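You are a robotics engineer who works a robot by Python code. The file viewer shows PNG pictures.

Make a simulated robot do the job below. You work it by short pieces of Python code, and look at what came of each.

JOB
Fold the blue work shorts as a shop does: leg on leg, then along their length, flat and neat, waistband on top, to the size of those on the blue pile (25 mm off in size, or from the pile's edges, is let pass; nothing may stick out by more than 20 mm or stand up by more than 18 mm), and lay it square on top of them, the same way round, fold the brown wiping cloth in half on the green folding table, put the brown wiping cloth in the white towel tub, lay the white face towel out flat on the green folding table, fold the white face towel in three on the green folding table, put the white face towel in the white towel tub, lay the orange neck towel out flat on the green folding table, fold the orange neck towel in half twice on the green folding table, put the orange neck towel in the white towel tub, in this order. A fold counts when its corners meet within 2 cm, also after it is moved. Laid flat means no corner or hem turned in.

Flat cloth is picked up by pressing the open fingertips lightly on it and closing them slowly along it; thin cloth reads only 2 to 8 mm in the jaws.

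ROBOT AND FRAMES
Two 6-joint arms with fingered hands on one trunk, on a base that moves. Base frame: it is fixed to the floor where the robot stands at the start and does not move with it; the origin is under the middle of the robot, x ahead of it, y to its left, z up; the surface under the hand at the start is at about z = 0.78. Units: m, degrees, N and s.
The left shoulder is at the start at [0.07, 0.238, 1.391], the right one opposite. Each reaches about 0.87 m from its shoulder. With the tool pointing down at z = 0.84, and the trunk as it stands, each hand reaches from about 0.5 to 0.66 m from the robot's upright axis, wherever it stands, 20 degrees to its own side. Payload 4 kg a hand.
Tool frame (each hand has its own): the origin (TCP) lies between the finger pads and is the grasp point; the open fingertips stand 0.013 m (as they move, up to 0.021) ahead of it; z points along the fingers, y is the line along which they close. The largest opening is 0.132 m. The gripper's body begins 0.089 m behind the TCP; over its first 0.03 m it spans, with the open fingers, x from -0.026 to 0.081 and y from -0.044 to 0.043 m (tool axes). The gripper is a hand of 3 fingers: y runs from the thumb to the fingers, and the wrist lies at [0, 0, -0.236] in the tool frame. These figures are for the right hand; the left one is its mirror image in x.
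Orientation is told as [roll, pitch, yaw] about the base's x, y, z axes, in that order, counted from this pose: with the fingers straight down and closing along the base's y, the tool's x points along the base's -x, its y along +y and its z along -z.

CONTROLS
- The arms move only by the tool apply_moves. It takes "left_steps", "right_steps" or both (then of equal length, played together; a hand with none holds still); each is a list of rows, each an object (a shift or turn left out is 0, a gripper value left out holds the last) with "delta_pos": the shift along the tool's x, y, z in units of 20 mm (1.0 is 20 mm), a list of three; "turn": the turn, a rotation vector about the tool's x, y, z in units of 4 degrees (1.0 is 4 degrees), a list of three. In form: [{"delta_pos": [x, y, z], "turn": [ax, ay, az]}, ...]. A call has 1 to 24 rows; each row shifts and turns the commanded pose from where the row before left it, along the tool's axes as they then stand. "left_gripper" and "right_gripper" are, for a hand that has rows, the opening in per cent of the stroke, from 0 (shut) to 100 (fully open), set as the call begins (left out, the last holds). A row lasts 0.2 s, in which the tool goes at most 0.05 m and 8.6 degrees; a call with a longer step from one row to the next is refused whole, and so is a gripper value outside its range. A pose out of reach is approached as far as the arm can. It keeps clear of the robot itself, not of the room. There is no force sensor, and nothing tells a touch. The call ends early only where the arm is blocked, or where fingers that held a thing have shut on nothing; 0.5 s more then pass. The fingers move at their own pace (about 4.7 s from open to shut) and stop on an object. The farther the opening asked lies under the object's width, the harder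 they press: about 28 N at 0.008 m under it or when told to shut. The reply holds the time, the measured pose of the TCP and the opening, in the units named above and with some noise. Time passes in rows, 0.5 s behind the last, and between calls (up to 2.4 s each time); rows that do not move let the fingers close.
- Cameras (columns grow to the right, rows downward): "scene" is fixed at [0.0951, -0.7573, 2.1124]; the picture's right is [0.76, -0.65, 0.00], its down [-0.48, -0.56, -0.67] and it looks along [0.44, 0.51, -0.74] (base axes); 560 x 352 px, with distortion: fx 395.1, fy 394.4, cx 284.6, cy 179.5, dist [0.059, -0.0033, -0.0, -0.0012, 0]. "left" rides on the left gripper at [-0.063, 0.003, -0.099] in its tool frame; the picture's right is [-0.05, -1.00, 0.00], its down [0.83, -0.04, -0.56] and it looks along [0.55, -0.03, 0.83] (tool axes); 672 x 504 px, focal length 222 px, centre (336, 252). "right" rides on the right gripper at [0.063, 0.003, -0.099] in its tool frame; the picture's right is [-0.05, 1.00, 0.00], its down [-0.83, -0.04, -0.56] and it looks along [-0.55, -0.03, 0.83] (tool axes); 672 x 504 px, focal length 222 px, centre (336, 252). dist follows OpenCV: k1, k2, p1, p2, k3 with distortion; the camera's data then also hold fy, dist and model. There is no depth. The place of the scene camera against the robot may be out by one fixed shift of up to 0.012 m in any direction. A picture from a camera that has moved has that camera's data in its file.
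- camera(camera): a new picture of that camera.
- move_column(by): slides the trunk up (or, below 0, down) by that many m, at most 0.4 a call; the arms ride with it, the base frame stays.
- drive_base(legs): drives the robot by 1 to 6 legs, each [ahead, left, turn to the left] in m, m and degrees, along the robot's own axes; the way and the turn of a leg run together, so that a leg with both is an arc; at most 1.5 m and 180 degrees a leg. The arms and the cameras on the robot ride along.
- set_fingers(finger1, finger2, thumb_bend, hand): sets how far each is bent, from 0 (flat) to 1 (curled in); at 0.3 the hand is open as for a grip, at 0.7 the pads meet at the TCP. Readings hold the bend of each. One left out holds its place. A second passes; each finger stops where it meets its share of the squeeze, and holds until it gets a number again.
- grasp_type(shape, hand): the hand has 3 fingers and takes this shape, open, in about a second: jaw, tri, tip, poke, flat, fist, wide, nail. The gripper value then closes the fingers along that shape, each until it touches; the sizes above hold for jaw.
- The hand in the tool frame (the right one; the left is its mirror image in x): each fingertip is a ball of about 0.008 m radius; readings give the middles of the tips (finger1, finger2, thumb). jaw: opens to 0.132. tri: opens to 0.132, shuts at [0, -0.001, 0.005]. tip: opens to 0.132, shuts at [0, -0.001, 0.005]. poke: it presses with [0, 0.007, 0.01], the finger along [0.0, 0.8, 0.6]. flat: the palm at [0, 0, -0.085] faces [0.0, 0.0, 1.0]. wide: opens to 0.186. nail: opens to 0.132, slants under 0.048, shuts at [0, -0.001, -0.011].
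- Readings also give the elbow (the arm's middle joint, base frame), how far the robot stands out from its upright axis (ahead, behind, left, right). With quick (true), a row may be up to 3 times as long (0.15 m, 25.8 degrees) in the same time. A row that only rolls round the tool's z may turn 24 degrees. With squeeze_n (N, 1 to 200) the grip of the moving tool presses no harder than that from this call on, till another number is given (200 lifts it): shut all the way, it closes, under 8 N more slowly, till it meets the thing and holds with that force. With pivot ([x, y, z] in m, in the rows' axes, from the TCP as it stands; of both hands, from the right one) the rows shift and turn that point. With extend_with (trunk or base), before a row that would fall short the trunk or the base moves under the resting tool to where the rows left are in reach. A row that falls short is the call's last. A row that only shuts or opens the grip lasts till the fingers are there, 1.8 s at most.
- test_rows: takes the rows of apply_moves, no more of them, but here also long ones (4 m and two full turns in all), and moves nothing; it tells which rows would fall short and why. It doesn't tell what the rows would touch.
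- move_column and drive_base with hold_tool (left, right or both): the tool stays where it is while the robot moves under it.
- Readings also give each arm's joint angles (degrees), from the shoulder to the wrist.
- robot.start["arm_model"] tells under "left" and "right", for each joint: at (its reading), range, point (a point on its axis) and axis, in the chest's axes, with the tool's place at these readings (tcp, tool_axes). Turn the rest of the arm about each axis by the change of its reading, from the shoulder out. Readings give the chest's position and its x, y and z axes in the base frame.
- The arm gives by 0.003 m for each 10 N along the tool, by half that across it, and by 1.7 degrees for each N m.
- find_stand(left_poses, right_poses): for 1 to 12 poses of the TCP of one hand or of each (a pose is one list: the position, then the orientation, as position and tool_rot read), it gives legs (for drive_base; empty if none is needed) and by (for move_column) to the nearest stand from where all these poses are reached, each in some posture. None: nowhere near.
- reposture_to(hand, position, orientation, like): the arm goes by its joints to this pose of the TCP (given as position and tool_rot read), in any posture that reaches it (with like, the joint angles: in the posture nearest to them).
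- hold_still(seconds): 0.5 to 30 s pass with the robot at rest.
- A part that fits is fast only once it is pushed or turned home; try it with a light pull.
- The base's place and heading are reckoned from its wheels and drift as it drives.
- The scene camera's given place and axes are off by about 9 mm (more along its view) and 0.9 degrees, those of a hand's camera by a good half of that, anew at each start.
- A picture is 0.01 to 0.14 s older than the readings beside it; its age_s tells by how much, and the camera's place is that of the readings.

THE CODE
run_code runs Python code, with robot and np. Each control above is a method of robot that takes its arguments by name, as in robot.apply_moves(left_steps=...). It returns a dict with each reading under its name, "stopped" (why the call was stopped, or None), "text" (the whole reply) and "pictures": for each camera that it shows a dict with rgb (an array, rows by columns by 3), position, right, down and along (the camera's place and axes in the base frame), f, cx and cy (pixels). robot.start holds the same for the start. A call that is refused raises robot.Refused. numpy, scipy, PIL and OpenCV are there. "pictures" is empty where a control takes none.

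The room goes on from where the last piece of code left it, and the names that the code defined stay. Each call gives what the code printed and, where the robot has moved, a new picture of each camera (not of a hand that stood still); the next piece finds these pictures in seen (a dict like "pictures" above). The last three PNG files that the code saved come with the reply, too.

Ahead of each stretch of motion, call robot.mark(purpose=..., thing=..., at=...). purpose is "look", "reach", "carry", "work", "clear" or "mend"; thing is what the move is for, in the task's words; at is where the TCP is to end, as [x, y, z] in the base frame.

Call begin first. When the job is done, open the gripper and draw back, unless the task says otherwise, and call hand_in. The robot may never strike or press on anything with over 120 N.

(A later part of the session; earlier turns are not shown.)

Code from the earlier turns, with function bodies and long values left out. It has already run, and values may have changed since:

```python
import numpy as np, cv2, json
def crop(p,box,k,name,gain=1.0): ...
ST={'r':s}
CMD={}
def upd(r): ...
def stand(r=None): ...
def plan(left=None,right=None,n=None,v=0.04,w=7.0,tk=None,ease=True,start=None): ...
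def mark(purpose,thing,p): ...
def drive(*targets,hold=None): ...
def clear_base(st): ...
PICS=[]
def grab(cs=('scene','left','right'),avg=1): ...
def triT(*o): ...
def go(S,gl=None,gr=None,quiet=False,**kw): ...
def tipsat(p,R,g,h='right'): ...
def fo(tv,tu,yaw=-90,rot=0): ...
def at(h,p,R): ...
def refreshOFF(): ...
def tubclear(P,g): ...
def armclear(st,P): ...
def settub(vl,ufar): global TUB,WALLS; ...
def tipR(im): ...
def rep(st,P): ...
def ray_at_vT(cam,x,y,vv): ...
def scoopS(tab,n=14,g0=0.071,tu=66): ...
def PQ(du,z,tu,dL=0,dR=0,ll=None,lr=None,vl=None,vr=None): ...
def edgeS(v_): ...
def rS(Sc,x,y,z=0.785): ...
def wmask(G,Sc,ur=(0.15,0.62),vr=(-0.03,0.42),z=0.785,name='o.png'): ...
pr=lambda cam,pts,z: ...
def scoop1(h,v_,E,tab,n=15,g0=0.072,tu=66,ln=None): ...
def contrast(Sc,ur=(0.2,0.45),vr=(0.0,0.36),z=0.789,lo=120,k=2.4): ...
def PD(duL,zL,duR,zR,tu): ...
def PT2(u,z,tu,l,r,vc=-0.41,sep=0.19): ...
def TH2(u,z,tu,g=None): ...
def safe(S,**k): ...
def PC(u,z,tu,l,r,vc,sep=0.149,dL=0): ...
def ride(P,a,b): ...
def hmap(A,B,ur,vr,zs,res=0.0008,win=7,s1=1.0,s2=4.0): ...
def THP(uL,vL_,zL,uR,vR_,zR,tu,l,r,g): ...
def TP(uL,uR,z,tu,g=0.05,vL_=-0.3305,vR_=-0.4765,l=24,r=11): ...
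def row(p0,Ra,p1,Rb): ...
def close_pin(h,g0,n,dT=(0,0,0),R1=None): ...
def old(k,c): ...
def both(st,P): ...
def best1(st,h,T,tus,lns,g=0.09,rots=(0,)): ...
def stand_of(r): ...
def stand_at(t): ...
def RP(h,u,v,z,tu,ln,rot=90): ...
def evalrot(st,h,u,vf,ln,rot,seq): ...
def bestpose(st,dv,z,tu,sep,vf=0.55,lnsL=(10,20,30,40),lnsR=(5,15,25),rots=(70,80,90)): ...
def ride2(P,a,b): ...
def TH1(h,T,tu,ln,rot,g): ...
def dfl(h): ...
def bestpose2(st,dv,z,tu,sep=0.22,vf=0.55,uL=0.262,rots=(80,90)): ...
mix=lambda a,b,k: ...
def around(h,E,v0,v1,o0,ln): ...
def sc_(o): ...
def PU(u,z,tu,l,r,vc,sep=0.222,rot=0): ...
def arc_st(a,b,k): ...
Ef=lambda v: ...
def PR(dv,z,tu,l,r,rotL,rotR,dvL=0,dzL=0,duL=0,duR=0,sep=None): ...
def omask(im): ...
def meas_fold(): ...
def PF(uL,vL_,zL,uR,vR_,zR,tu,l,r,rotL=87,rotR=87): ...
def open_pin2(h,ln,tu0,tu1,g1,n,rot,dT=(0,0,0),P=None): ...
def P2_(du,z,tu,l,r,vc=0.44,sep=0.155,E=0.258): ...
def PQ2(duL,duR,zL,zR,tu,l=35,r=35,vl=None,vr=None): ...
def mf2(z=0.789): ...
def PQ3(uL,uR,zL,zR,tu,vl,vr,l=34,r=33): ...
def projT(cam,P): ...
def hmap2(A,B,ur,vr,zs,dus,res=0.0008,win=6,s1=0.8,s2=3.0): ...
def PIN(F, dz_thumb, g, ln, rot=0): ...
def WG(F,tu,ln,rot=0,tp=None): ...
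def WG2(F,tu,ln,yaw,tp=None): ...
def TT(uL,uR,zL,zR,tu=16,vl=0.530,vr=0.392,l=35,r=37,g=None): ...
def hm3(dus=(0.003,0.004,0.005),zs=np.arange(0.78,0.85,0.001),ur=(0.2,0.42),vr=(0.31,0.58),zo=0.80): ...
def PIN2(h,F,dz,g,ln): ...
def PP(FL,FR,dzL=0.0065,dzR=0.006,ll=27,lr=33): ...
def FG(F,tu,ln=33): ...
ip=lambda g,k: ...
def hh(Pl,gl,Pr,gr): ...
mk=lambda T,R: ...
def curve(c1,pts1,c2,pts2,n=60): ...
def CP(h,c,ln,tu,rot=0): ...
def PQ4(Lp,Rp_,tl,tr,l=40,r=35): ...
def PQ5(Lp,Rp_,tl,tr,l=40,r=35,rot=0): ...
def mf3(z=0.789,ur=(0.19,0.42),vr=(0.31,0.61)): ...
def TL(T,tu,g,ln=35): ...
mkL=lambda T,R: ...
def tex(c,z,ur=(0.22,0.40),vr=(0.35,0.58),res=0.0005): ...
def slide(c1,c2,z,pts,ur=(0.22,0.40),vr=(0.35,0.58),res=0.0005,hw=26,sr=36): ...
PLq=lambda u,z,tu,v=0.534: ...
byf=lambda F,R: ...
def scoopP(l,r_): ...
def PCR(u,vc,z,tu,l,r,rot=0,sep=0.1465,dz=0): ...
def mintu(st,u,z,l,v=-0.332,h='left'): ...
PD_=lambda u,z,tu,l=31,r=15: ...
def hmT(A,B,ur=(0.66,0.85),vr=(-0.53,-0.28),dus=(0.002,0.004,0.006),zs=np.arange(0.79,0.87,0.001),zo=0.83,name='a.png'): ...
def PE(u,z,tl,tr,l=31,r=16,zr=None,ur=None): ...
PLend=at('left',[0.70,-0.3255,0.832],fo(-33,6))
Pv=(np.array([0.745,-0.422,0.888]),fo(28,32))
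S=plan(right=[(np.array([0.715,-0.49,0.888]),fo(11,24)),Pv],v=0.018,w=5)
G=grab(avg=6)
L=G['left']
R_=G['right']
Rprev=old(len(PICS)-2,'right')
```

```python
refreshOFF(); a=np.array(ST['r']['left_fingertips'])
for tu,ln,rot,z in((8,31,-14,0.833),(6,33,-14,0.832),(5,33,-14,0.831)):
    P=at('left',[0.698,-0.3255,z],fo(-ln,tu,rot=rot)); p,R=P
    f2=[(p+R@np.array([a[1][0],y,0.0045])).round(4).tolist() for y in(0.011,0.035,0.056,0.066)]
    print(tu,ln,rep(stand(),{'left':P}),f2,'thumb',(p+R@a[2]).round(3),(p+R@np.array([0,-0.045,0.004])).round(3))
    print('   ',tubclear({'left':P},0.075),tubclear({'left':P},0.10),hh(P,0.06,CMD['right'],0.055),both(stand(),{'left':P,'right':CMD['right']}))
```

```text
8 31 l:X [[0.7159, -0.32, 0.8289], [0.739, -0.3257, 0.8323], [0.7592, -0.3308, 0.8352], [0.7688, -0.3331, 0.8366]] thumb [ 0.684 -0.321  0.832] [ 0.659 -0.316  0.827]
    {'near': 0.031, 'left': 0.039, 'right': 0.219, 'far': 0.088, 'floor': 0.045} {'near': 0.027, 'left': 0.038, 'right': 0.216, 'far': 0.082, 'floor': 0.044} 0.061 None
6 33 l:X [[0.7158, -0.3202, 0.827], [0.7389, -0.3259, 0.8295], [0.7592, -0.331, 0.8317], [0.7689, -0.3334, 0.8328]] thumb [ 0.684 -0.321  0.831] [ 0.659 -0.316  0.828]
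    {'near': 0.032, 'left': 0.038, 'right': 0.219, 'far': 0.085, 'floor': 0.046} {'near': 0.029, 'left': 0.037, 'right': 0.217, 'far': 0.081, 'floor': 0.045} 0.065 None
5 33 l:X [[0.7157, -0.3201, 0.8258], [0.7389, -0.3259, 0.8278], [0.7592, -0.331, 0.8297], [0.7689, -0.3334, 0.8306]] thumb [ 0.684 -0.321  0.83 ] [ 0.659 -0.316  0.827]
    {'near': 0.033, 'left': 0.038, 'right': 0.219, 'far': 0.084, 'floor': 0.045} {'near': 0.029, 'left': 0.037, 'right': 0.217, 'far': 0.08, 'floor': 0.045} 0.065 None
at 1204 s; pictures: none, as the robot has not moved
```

```python
for tu,ln,rot,z in((12,31,-10,0.826),(14,31,-12,0.824),(15,31,-14,0.823),(14,33,-12,0.824)):
    P=at('left',[0.694,-0.327,z],fo(-ln,tu,rot=rot)); p,R=P
    f2=[(p+R@np.array([a[1][0],y,0.0045])).round(4).tolist() for y in(0.011,0.035,0.056,0.066)]
    print(tu,ln,rot,rep(stand(),{'left':P}),f2,'thumb',(p+R@a[2]).round(3),(p+R@np.array([0,-0.052,0.004])).round(3))
    print('   ',tubclear({'left':P},0.075),tubclear({'left':(p-[0,0,0.006],R)},0.10),hh(P,0.06,CMD['right'],0.055),both(stand(),{'left':P,'right':CMD['right']}))
```

```text
12 31 -10 l:[63, -5, 30, 29, -81, -3] m15 [[0.7118, -0.3203, 0.8231], [0.7349, -0.3244, 0.828], [0.7551, -0.3279, 0.8324], [0.7647, -0.3296, 0.8345]] thumb [ 0.68  -0.324  0.824] [ 0.648 -0.319  0.816]
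    {'near': 0.019, 'left': 0.038, 'right': 0.221, 'far': 0.095, 'floor': 0.035} {'near': 0.016, 'left': 0.034, 'right': 0.219, 'far': 0.089, 'floor': 0.027} 0.064 (9.5, 'ltub', -0.018)
14 31 -12 l:[61, -5, 32, 29, -81, -6] m16 [[0.7121, -0.3209, 0.8216], [0.7348, -0.3258, 0.8274], [0.7548, -0.33, 0.8325], [0.7643, -0.332, 0.8349]] thumb [ 0.68  -0.323  0.821] [ 0.649 -0.317  0.813]
    {'near': 0.019, 'left': 0.035, 'right': 0.219, 'far': 0.096, 'floor': 0.032} {'near': 0.016, 'left': 0.03, 'right': 0.218, 'far': 0.089, 'floor': 0.023} 0.064 (10.0, 'ltub', -0.02)
15 31 -14 l:[62, -4, 31, 30, -81, -9] m16 [[0.7123, -0.3216, 0.8209], [0.7348, -0.3272, 0.8271], [0.7545, -0.3321, 0.8326], [0.7639, -0.3344, 0.8352]] thumb [ 0.68  -0.323  0.82 ] [ 0.649 -0.316  0.811]
    {'near': 0.02, 'left': 0.033, 'right': 0.218, 'far': 0.096, 'floor': 0.03} {'near': 0.017, 'left': 0.028, 'right': 0.216, 'far': 0.089, 'floor': 0.021} 0.063 (10.0, 'ltub', -0.021)
14 33 -12 l:[62, -4, 30, 32, -81, -7] m15 [[0.7121, -0.3212, 0.8213], [0.7349, -0.326, 0.8271], [0.7548, -0.3302, 0.8322], [0.7643, -0.3322, 0.8346]] thumb [ 0.68  -0.323  0.821] [ 0.649 -0.317  0.812]
    {'near': 0.02, 'left': 0.032, 'right': 0.22, 'far': 0.096, 'floor': 0.031} {'near': 0.017, 'left': 0.027, 'right': 0.218, 'far': 0.089, 'floor': 0.023} 0.064 (9.5, 'ltub', -0.021)
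at 1204 s; pictures: none, as the robot has not moved
```

```python
P=at('left',[0.694,-0.327,0.825],fo(-32,14,rot=-13))
S=plan(left=[P],n=5); safe(S)
mark('work','orange neck towel: smooth it flat',[0.70,-0.327,0.82])
go(S,quiet=True); dfl('left')
G=grab(avg=3); crop(G['right'],(180,0,380,200),5,'a.png',gain=1.3)
r=upd(robot.set_fingers(hand='left',finger2=0.40)); r=upd(robot.hold_still(seconds=1.2)); dfl('left')
G=grab(avg=5); L=G['left']; R_=G['right']
crop(R_,(180,0,380,200),5,'b.png',gain=1.3)
```

```text
rows 5 tight: {'left tub': (-0.019, 4)}
every row is in reach
left dp [-0.4  0.1  0.2] tips [[0.7034, -0.3398, 0.8342], [0.7111, -0.3208, 0.8217], [0.6796, -0.3232, 0.8222]] bend [0.69, 0.69, 0.64] thumb tool [0.0, -0.0191, 0.0033]
left dp [-0.4  0.1  0.3] tips [[0.7034, -0.3398, 0.8343], [0.7236, -0.3265, 0.821], [0.6806, -0.3233, 0.8225]] bend [0.69, 0.6, 0.64] thumb tool [0.0001, -0.0181, 0.0033]
at 1208 s; pictures: scene, left, a.png, b.png
```

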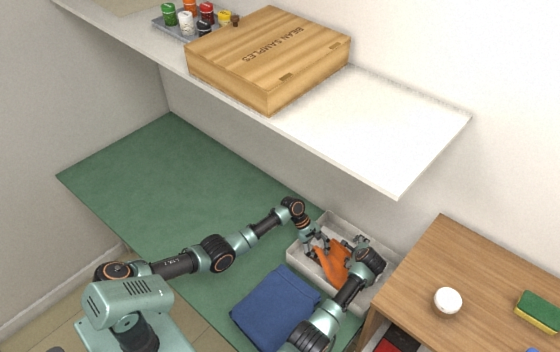

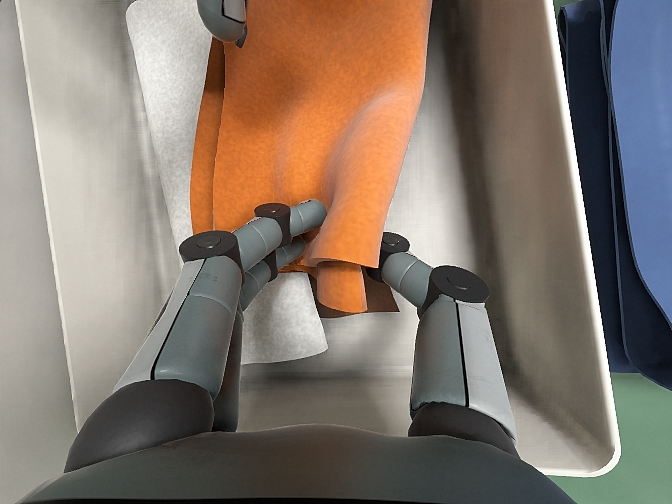

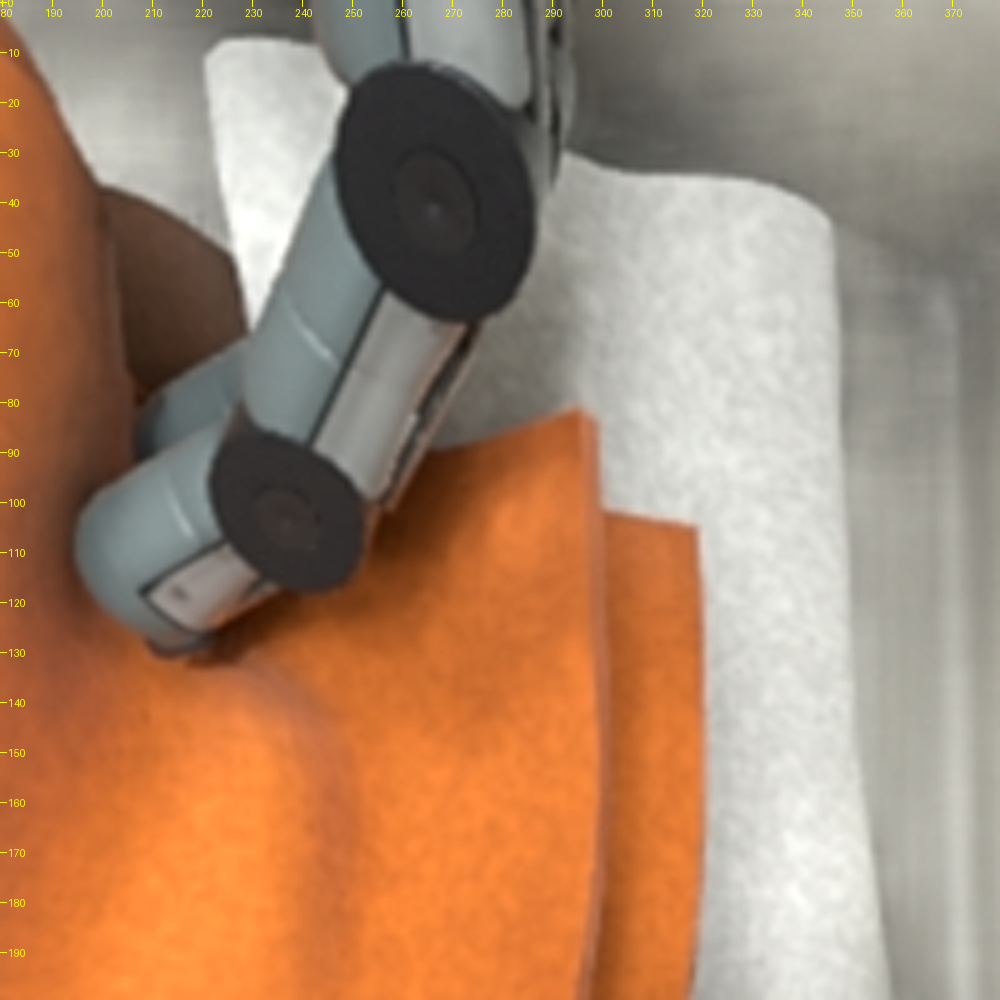

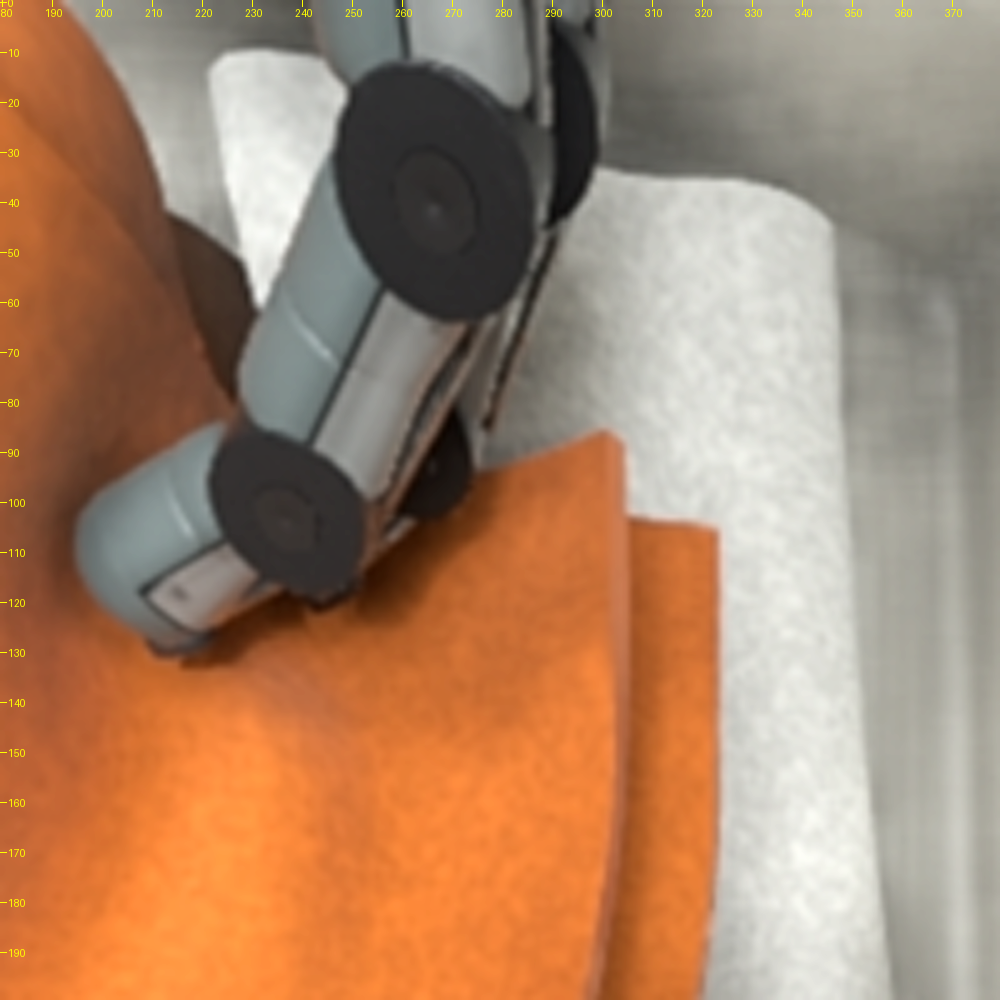

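```python
P=at('left',[0.697,-0.327,0.833],fo(-32,13,rot=-12))
S=plan(left=[P],n=4); safe(S)
go(S,quiet=True); dfl('left')
G=grab(avg=5); L=G['left']; R_=G['right']
crop(R_,(180,0,380,200),5,'b.png',gain=1.3); crop(L,(170,130,420,380),4,'a.png',gain=1.0)
```

```text
rows 4 tight: {'left tub': (-0.018, 0), 'left j3': (11.856, 3)}
every row is in reach
left dp [ 0.2 -0.4  0.5] tips [[0.7074, -0.3402, 0.8423], [0.7309, -0.3268, 0.8303], [0.6841, -0.3241, 0.8309]] bend [0.69, 0.58, 0.64] thumb tool [0.0001, -0.0181, 0.0033]
at 1210 s; pictures: scene, left, b.png, a.png
```

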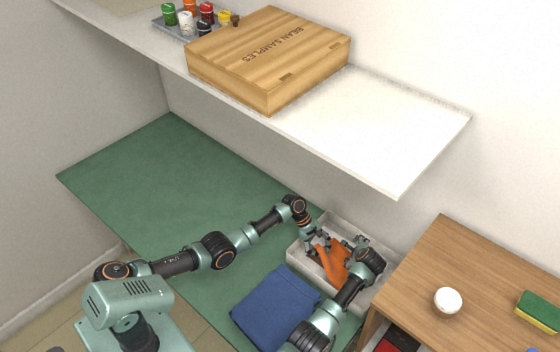

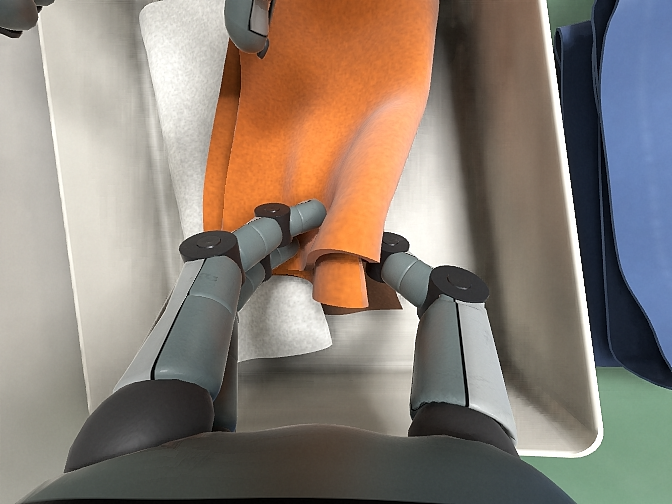

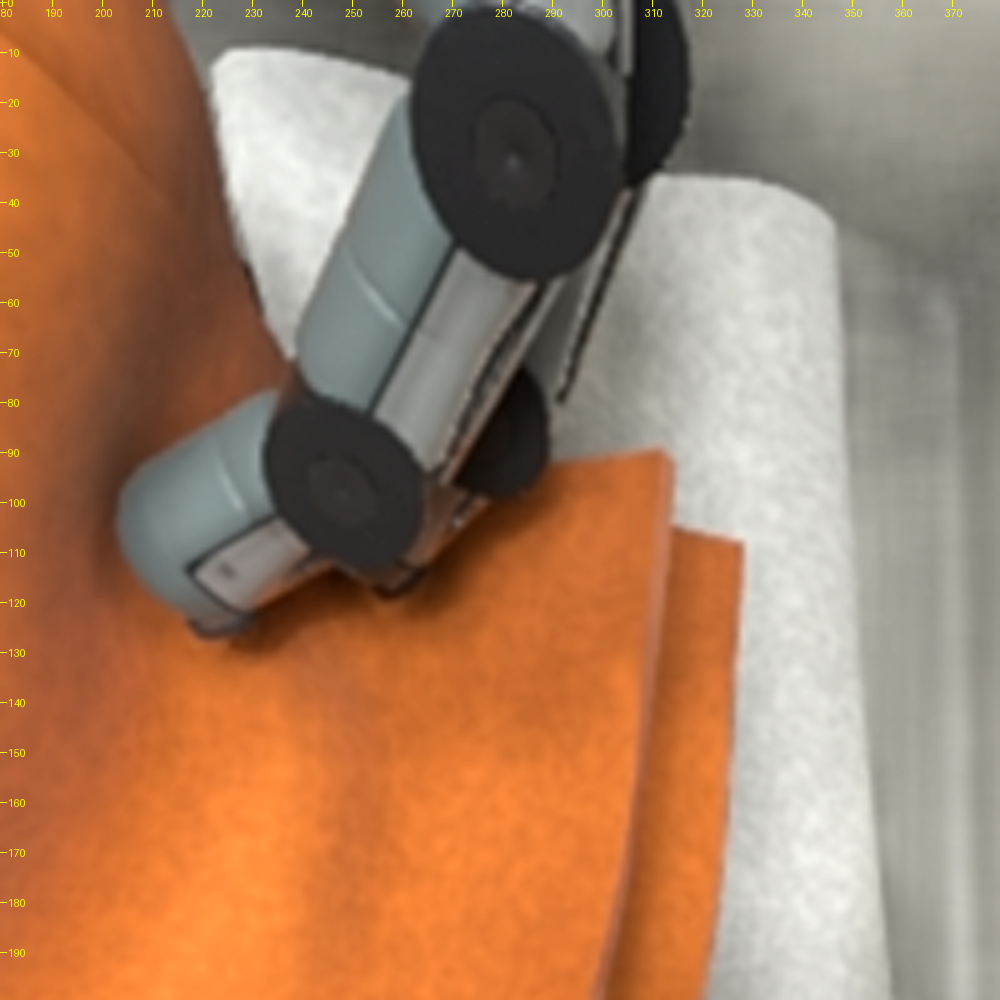

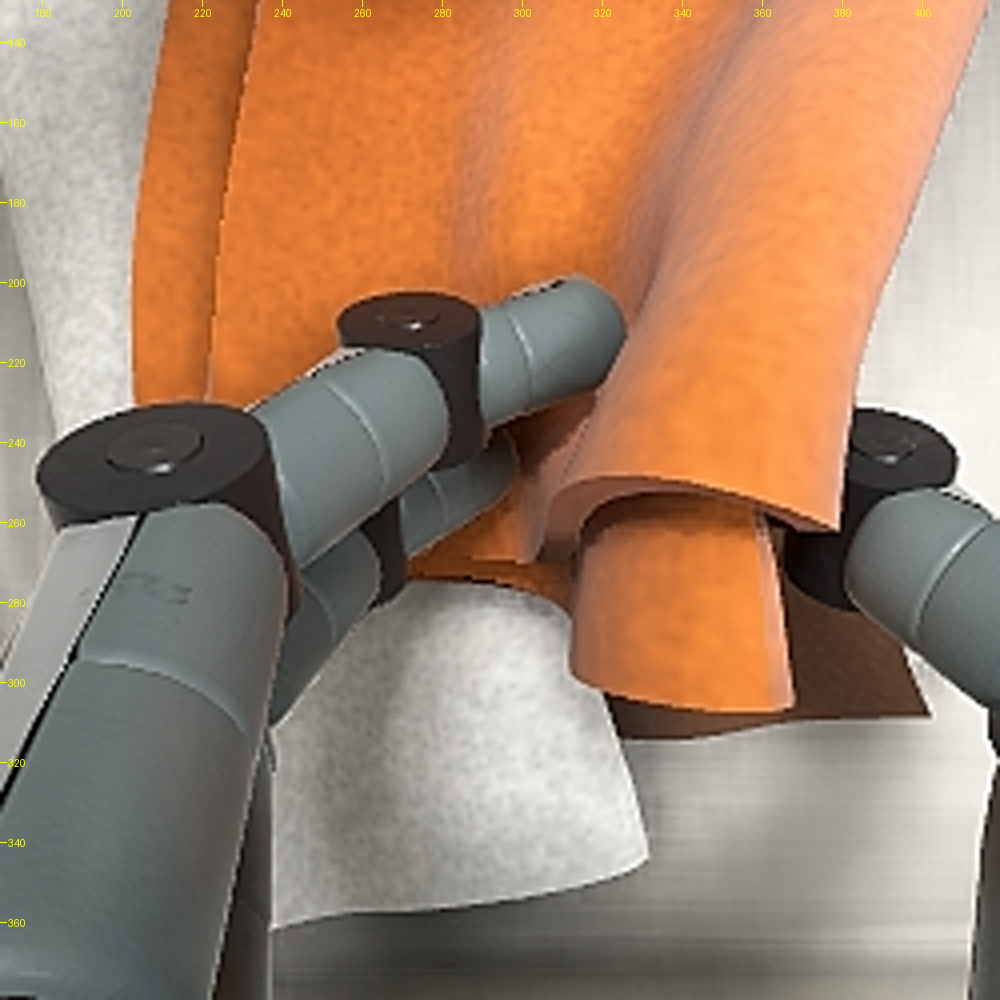

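```python
st0=stand(); cur={h:CMD[h] for h in CMD}
for st in ([0.05,-0.21,-13,1.161],[0.06,-0.215,-16,1.161],[0.07,-0.20,-16,1.161],[0.07,-0.20,-20,1.161]):
    st=np.array(st); o=[]
    for tu in(0,-10,-15,-20):
        P={'left':at('left',[0.71,-0.329,0.847],fo(-32,tu,rot=-8)),'right':CMD['right']}; b=both(st,P); o.append((tu,b and b[0]))
    print(st,{k:round(v,3) for k,v in clear_base(st).items()},rep(st,cur),armclear(st,cur),o)
for tu in(-10,-15,-20):
    P=at('left',[0.71,-0.329,0.847],fo(-32,tu,rot=-8)); print(tu,tubclear({'left':P},0.10),hh(P,0.08,CMD['right'],0.055),armclear(st,{'left':P}))
```

```text
[  0.05   -0.21  -13.      1.161] {'col': 0.185, 'wall': 0.762, 'rightleg': 0.022} l:[43, -10, 67, 23, -94, 8] m6 r:[51, -6, 59, 29, -84, -14] m12 ('cab', 0.029) [(0, 11.7), (-10, None), (-15, None), (-20, None)]
[  0.06   -0.215 -16.      1.161] {'col': 0.168, 'wall': 0.76, 'rightleg': 0.01} l:[39, -6, 75, 26, -96, 10] m9 r:[51, -10, 58, 26, -84, -14] m8 ('cab', 0.029) [(0, 8.3), (-10, 8.3), (-15, 1.9), (-20, None)]
[  0.07   -0.2   -16.      1.161] {'col': 0.158, 'wall': 0.745, 'rightleg': 0.025} l:[38, -8, 76, 23, -97, 11] m6 r:[50, -9, 61, 28, -86, -15] m9 ('cab', 0.029) [(0, 9.6), (-10, 9.6), (-15, 6.9), (-20, None)]
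[  0.07   -0.2   -20.      1.161] {'col': 0.149, 'wall': 0.737, 'rightleg': 0.017} l:[35, -3, 81, 27, -98, 14] m11 r:[53, -13, 53, 26, -83, -17] m6 ('cab', 0.029) [(0, 6.1), (-10, 6.1), (-15, 6.1), (-20, 6.1)]
-10 {'near': 0.046, 'left': 0.052, 'right': 0.219, 'far': 0.063, 'floor': 0.048} 0.066 ('back', 0.068)
-15 {'near': 0.049, 'left': 0.05, 'right': 0.218, 'far': 0.059, 'floor': 0.043} 0.071 ('back', 0.051)
-20 {'near': 0.053, 'left': 0.047, 'right': 0.218, 'far': 0.056, 'floor': 0.037} 0.067 ('back', 0.034)
at 1210 s; pictures: none, as the robot has not moved
```

```python
mark('mend','orange neck towel: even out the plies',[0.72,-0.329,0.855])
P=at('left',[0.706,-0.328,0.845],fo(-32,12,rot=-10))
S=plan(left=[P],n=4); safe(S); go(S,quiet=True); dfl('left')
tgt=np.array([0.07,-0.20,-18,1.161]); st0=stand(); cur={h:CMD[h] for h in CMD}
for k in(0.25,0.5,0.75,1): st=arc_st(st0,tgt,k); print(st.round(3),both(st,cur),armclear(st,cur),round(clear_base(st)['rightleg'],3))
```

```text
rows 4 tight: {'left j3': (-0.232, 3), 'left tub': (-0.009, 0)}
every row is in reach
left dp [ 0.4 -0.1  0.1] tips [[0.7171, -0.3406, 0.8535], [0.7527, -0.3287, 0.8434], [0.6926, -0.325, 0.8424]] bend [0.69, 0.5, 0.64] thumb tool [0.0002, -0.0187, 0.0036]
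[ -0.002  -0.269 -10.2     1.161] (11.4, 'ltub', 0.001) ('cab', 0.029) -0.029
[  0.021  -0.245 -12.8     1.161] (10.1, 'ltub', 0.001) ('cab', 0.029) -0.012
[  0.045  -0.222 -15.4     1.161] (8.9, 'ltub', 0.001) ('cab', 0.029) 0.005
[  0.07   -0.2   -18.      1.161] (7.8, 'ltub', 0.001) ('cab', 0.029) 0.021
at 1212 s; pictures: scene, left
```

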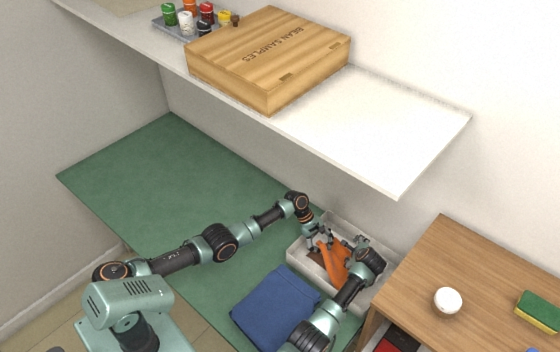

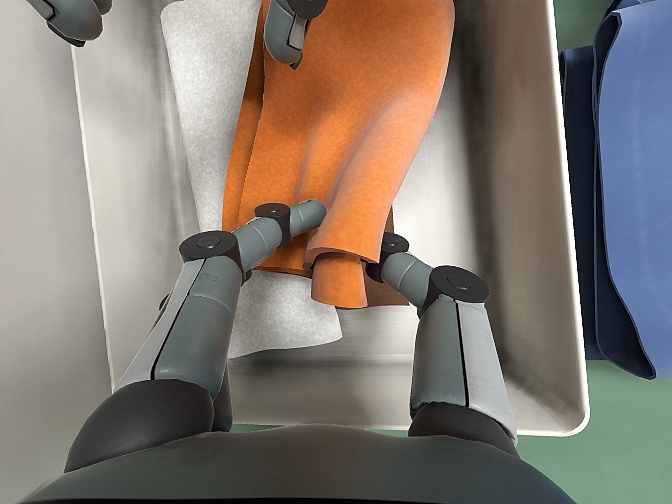

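```python
keep={h:CMD[h] for h in CMD}
r=drive(tgt[:3],hold='both'); dfl('left'); print({h:((CMD[h][0]-keep[h][0])*1000).round(1) for h in CMD})
G=grab(avg=5); L=G['left']; R_=G['right']
crop(R_,(180,0,380,200),5,'b.png',gain=1.3)
```

```text
legs [[0.071, 0.112, -10.4]] took 3.8
left at [ 0.7015 -0.3306  0.8504] off cmd mm [0. 0. 0.] gap 0.0154 bend [0.69, 0.41, 0.64] q [38.2, -5.9, 0.0, 79.2, 24.9, -98.5, 15.4]
right at [ 0.739  -0.4266  0.8882] off cmd mm [0. 0. 0.] gap 0.0554 bend [0.53, 0.53, 0.53] q [50.9, -10.8, 0.0, 59.0, 26.7, -85.3, -15.3]
stand [  0.063  -0.205 -18.1     1.161] clock 1215.5 stopped None
left dp [0. 0. 0.] tips [[0.7083, -0.3447, 0.8548], [0.7591, -0.3336, 0.8506], [0.6838, -0.3293, 0.8434]] bend [0.69, 0.41, 0.64] thumb tool [0.0002, -0.0187, 0.0036]
{'left': array([-8.4, -4.2,  1.2]), 'right': array([-6. , -4.6,  0.2])}
at 1216 s; pictures: scene, right, left, b.png
```

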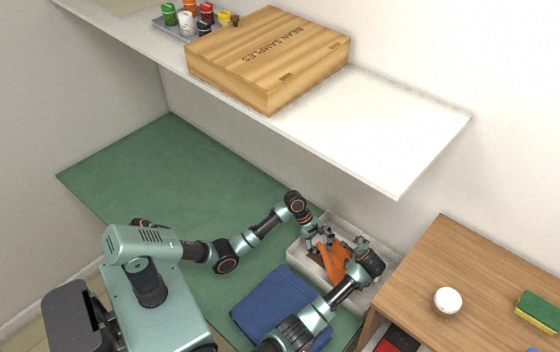

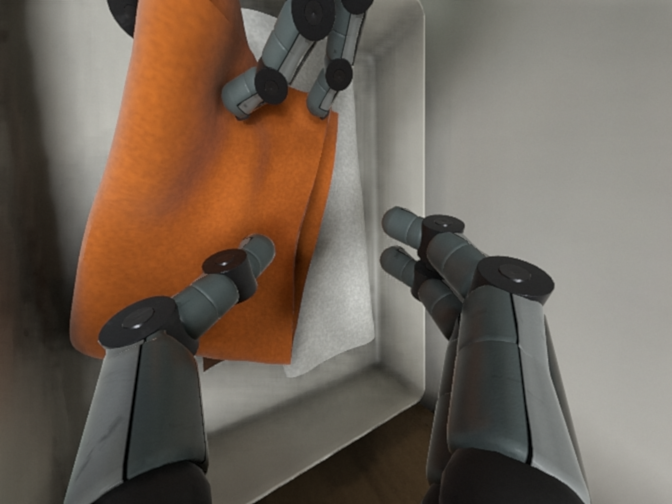

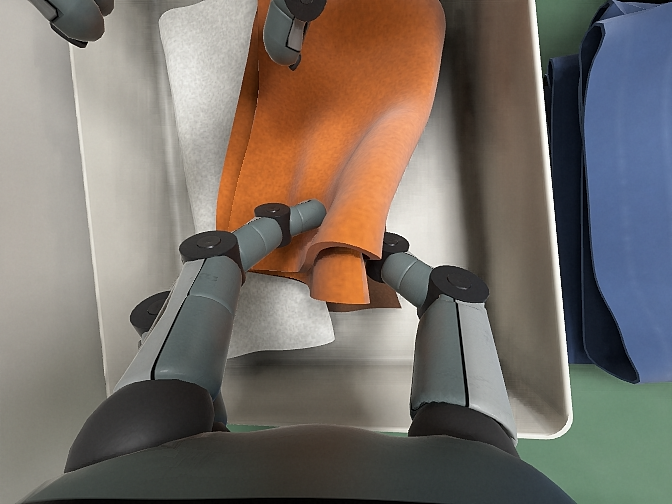

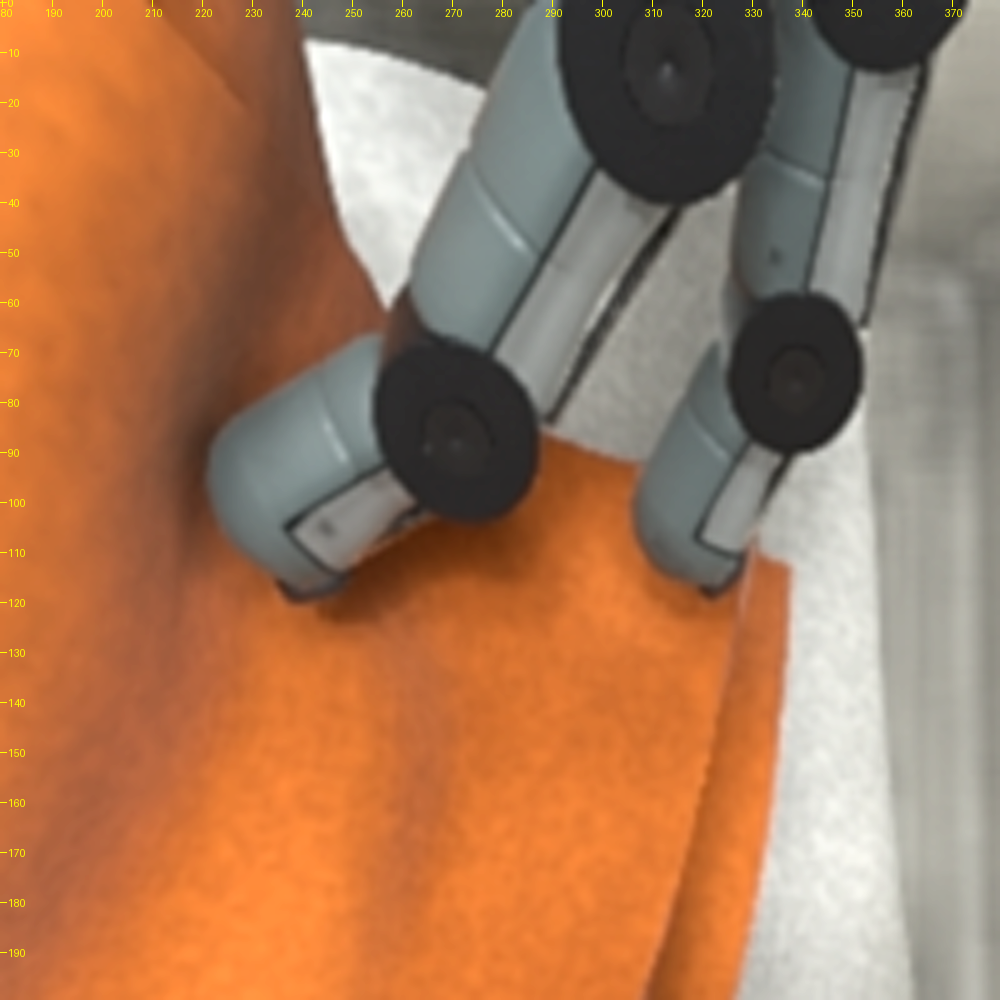

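```python
crop(L,(200,60,300,290),4.5,'a.png',gain=1.0)
for z in(0.825,0.835,0.845): print(z,'R: D',pr(R_,[(329,115),(318,165)],z),'C',pr(R_,[(337.5,113),(332,165)],z),'| L: D',pr(L,[(229,226),(240,165)],z),'C',pr(L,[(217,226),(224,165)],z))
print('rim',pr(L,[(549,205),(569,400)],0.855),pr(L,[(540,438),(420,437)],0.855),'white near-left',pr(L,[(335,341)],0.80))
a=np.array(ST['r']['left_fingertips'])
for tu,z in((12,0.831),(7,0.831),(4,0.831)):
    R=fo(-32,tu,rot=-10); p=np.array([0.758,-0.333,z])-R@a[1]; print(tu,(p+a@R.T).round(4).tolist(),tubclear({'left':(p,R)},0.11),both(stand(),{'left':(p,R),'right':CMD['right']}))
```

```text
0.825 R: D [[0.778, -0.324], [0.766, -0.364]] C [[0.787, -0.321], [0.779, -0.363]] | L: D [[0.779, -0.35], [0.765, -0.391]] C [[0.788, -0.351], [0.777, -0.393]]
0.835 R: D [[0.773, -0.33], [0.761, -0.367]] C [[0.78, -0.327], [0.773, -0.366]] | L: D [[0.772, -0.348], [0.759, -0.386]] C [[0.781, -0.349], [0.77, -0.388]]
0.845 R: D [[0.767, -0.335], [0.756, -0.37]] C [[0.774, -0.332], [0.767, -0.369]] | L: D [[0.765, -0.346], [0.752, -0.381]] C [[0.773, -0.347], [0.763, -0.384]]
rim [[0.602, -0.331], [0.604, -0.245]] [[0.617, -0.228], [0.668, -0.227]] white near-left [[0.718, -0.254]]
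12 [[0.7072, -0.344, 0.8351], [0.758, -0.333, 0.831], [0.6827, -0.3285, 0.8239]] {'near': 0.018, 'left': 0.04, 'right': 0.215, 'far': 0.083, 'floor': 0.033} (7.7, 'ltub', -0.018)
7 [[0.7077, -0.3441, 0.8393], [0.758, -0.333, 0.831], [0.6823, -0.3285, 0.8304]] {'near': 0.022, 'left': 0.045, 'right': 0.214, 'far': 0.081, 'floor': 0.043} (7.7, 'ltub', -0.012)
4 [[0.7082, -0.3442, 0.8418], [0.758, -0.333, 0.831], [0.6824, -0.3285, 0.8344]] {'near': 0.024, 'left': 0.049, 'right': 0.214, 'far': 0.08, 'floor': 0.05} (7.7, 'ltub', -0.009)
at 1216 s; pictures: a.png
```

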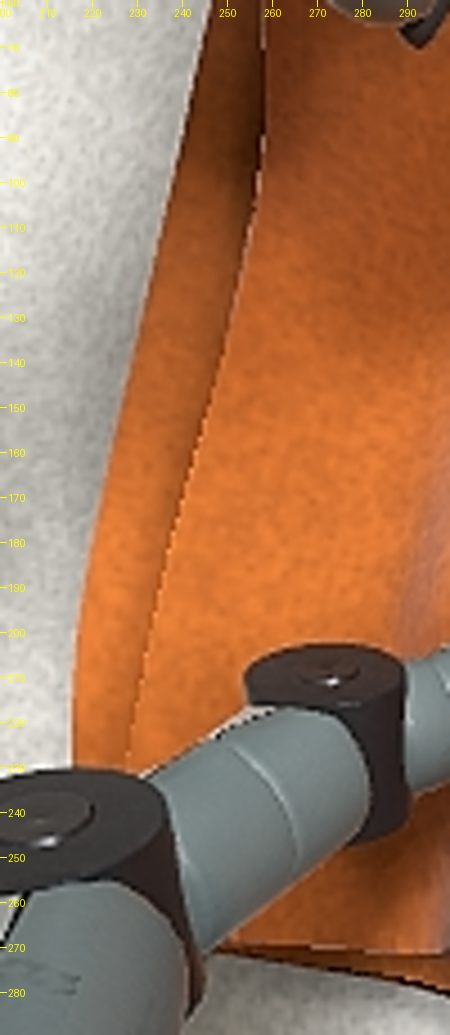

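```python
settub(-0.231,0.866)
byf=lambda F,R:(np.array(F)-R@a[1],R)
S=plan(left=[byf([0.760,-0.3345,0.842],fo(-32,5,rot=-10)),byf([0.760,-0.335,0.826],fo(-32,3,rot=-10))],n=7); safe(S)
mark('work','orange neck towel: pin the corners',S['left'][-1][0])
go(S,quiet=True); dfl('left')
G=grab(avg=3); R_=G['right']; crop(R_,(180,0,380,200),5,'a.png',gain=1.3)
```

```text
rows 7 tight: {'left j2': (10.185, 0), 'left tub': (-0.013, 6)}
every row is in reach
left dp [ 1.6 -1.1  0.2] tips [[0.7121, -0.3473, 0.8378], [0.7635, -0.3354, 0.827], [0.6861, -0.3316, 0.8309]] bend [0.69, 0.4, 0.64] thumb tool [0.0002, -0.0187, 0.0036]
at 1218 s; pictures: scene, left, a.png
```

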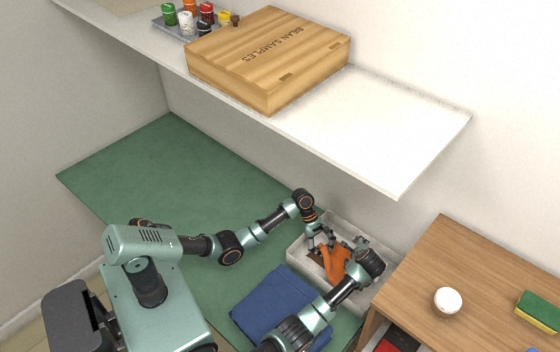

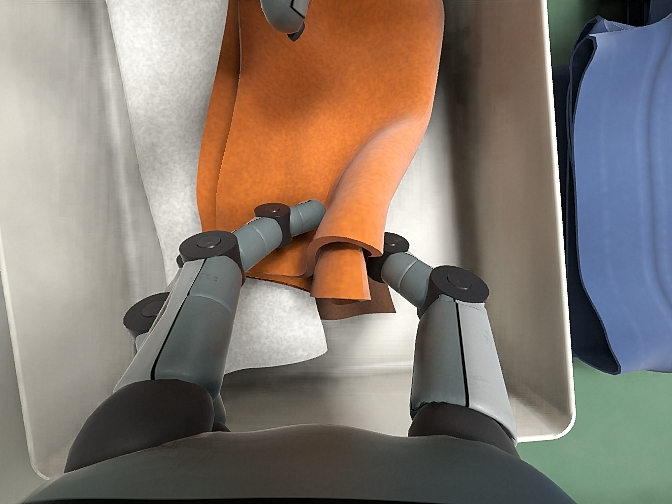

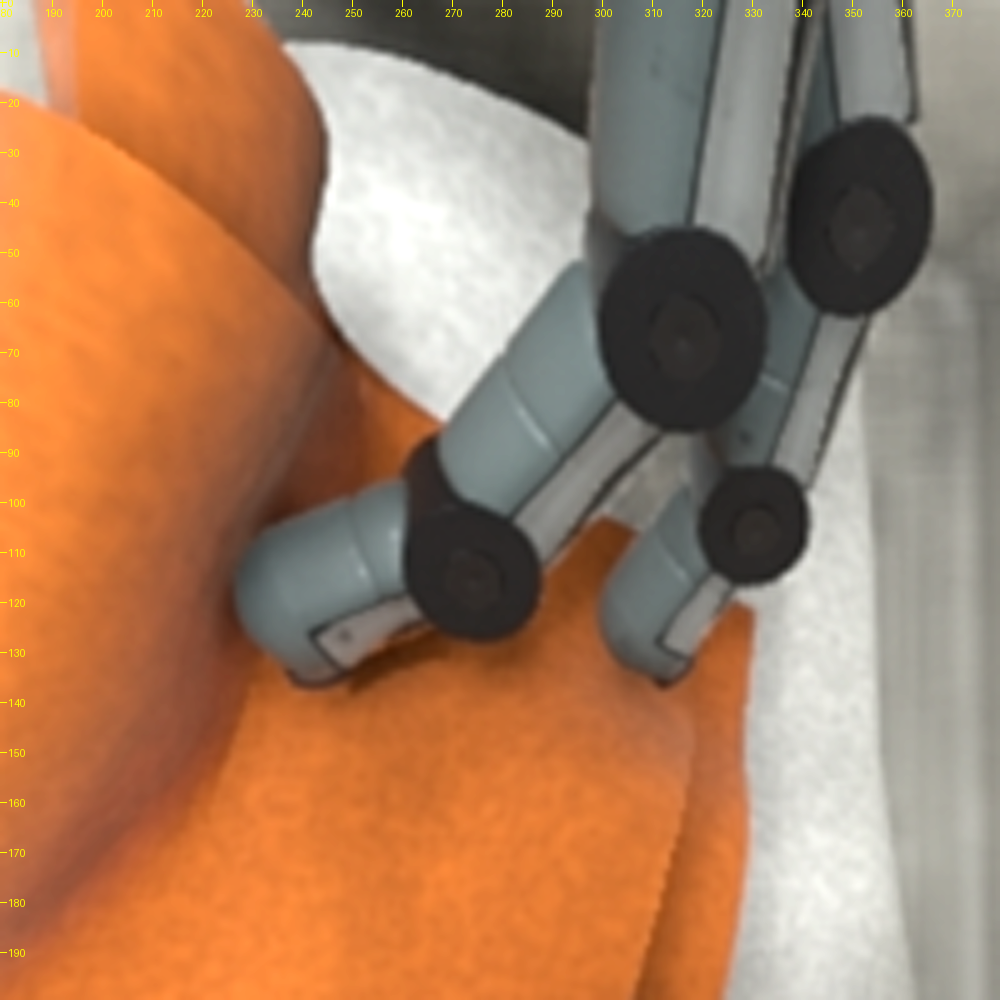

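```python
mark('clear','orange neck towel',[0.72,-0.33,0.89])
r=upd(robot.set_fingers(hand='left',thumb_bend=0.40,finger1=0.78)); r=upd(robot.hold_still(seconds=2.0)); dfl('left')
G=grab(avg=4); L=G['left']; R_=G['right']
crop(R_,(100,0,380,200),4,'b.png',gain=1.3); crop(L,(170,100,480,380),3.5,'a.png',gain=1.0)
```

```text
left dp [ 1.8 -1.   0.2] tips [[0.702, -0.342, 0.8425], [0.7636, -0.3352, 0.8271], [0.6615, -0.3298, 0.8266]] bend [0.75, 0.4, 0.55] thumb tool [-0.0004, -0.0435, 0.0076]
at 1222 s; pictures: scene, left, b.png, a.png
```

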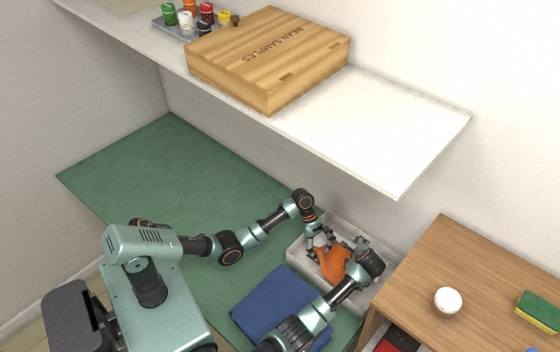

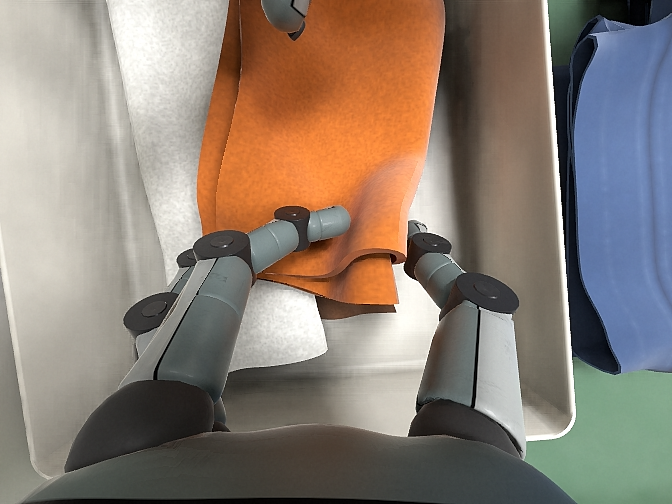

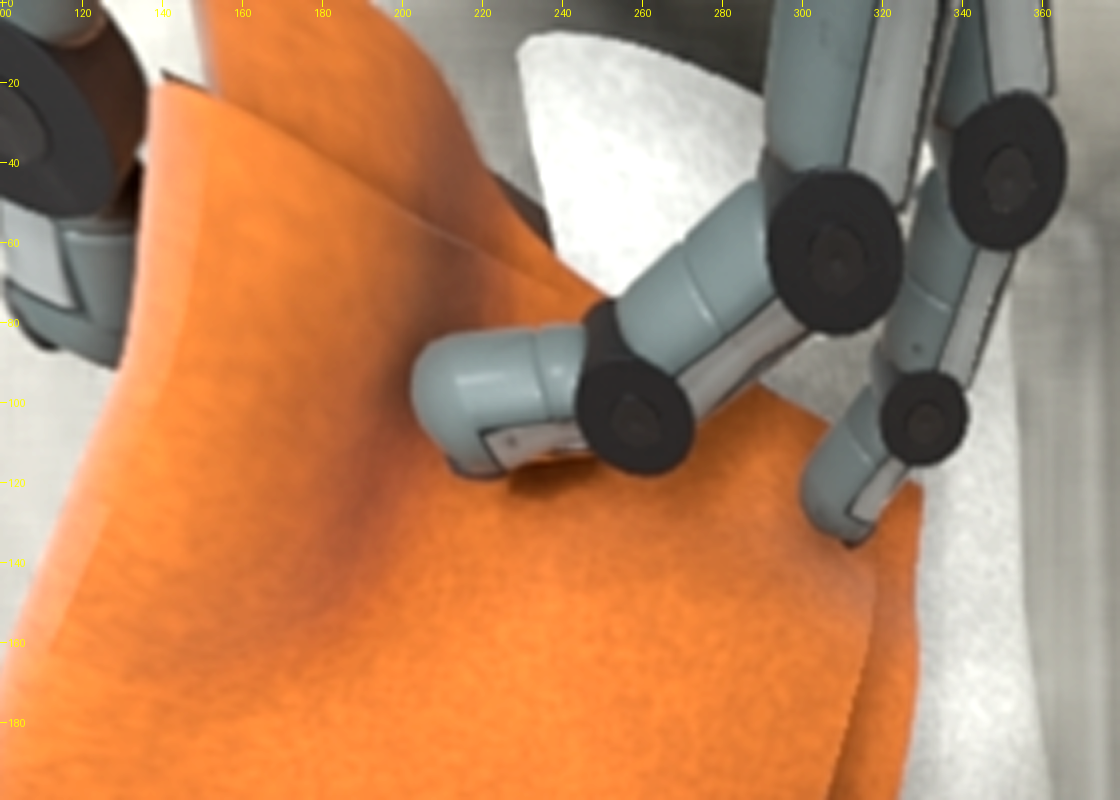

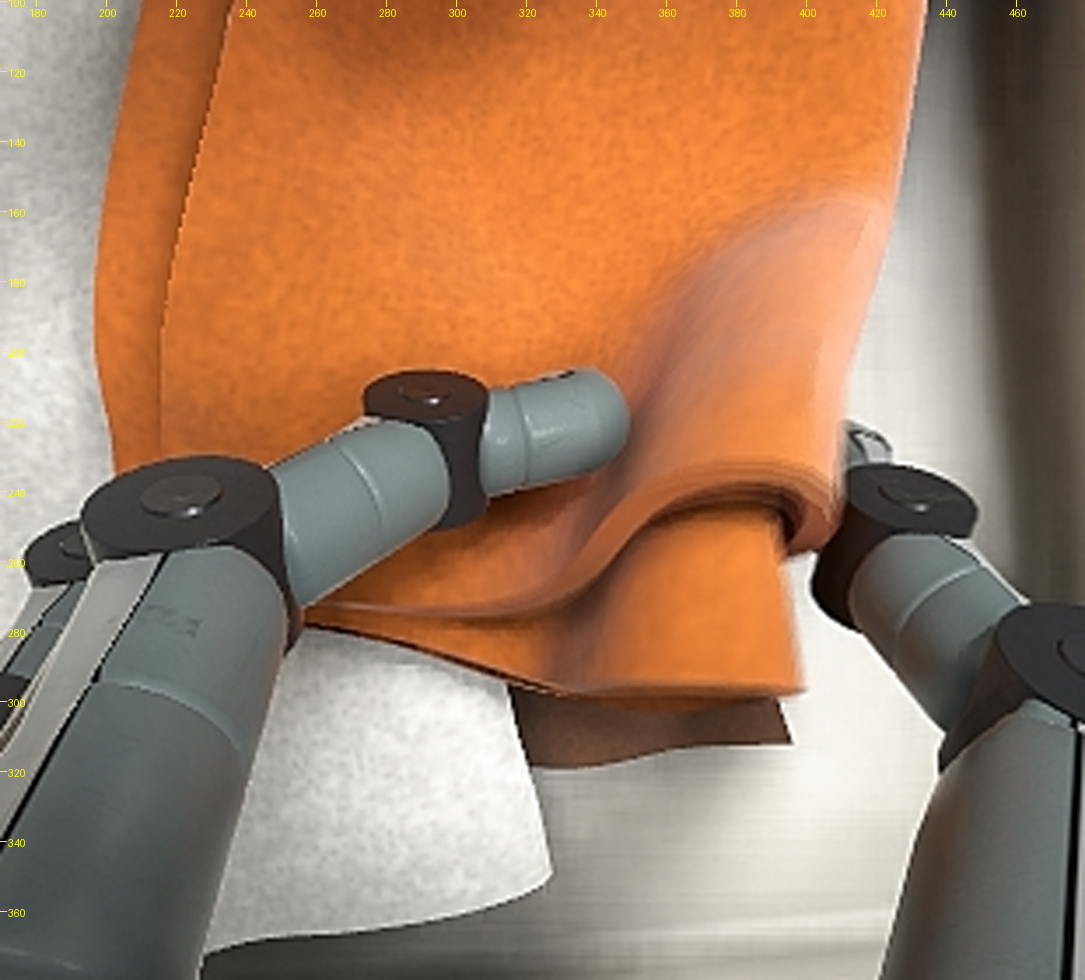

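```python
r=upd(robot.hold_still(seconds=1.5)); dfl('left')
G=grab(avg=4); L=G['left']; R_=G['right']
crop(R_,(80,0,380,200),3.7,'b.png',gain=1.3); crop(L,(170,100,480,380),3.5,'a.png',gain=1.0)
```

```text
left dp [ 1.8 -1.   0.2] tips [[0.698, -0.3394, 0.8455], [0.7636, -0.3352, 0.8271], [0.645, -0.325, 0.8286]] bend [0.78, 0.4, 0.42] thumb tool [-0.0004, -0.0605, 0.0042]
at 1224 s; pictures: scene, left, b.png, a.png
```

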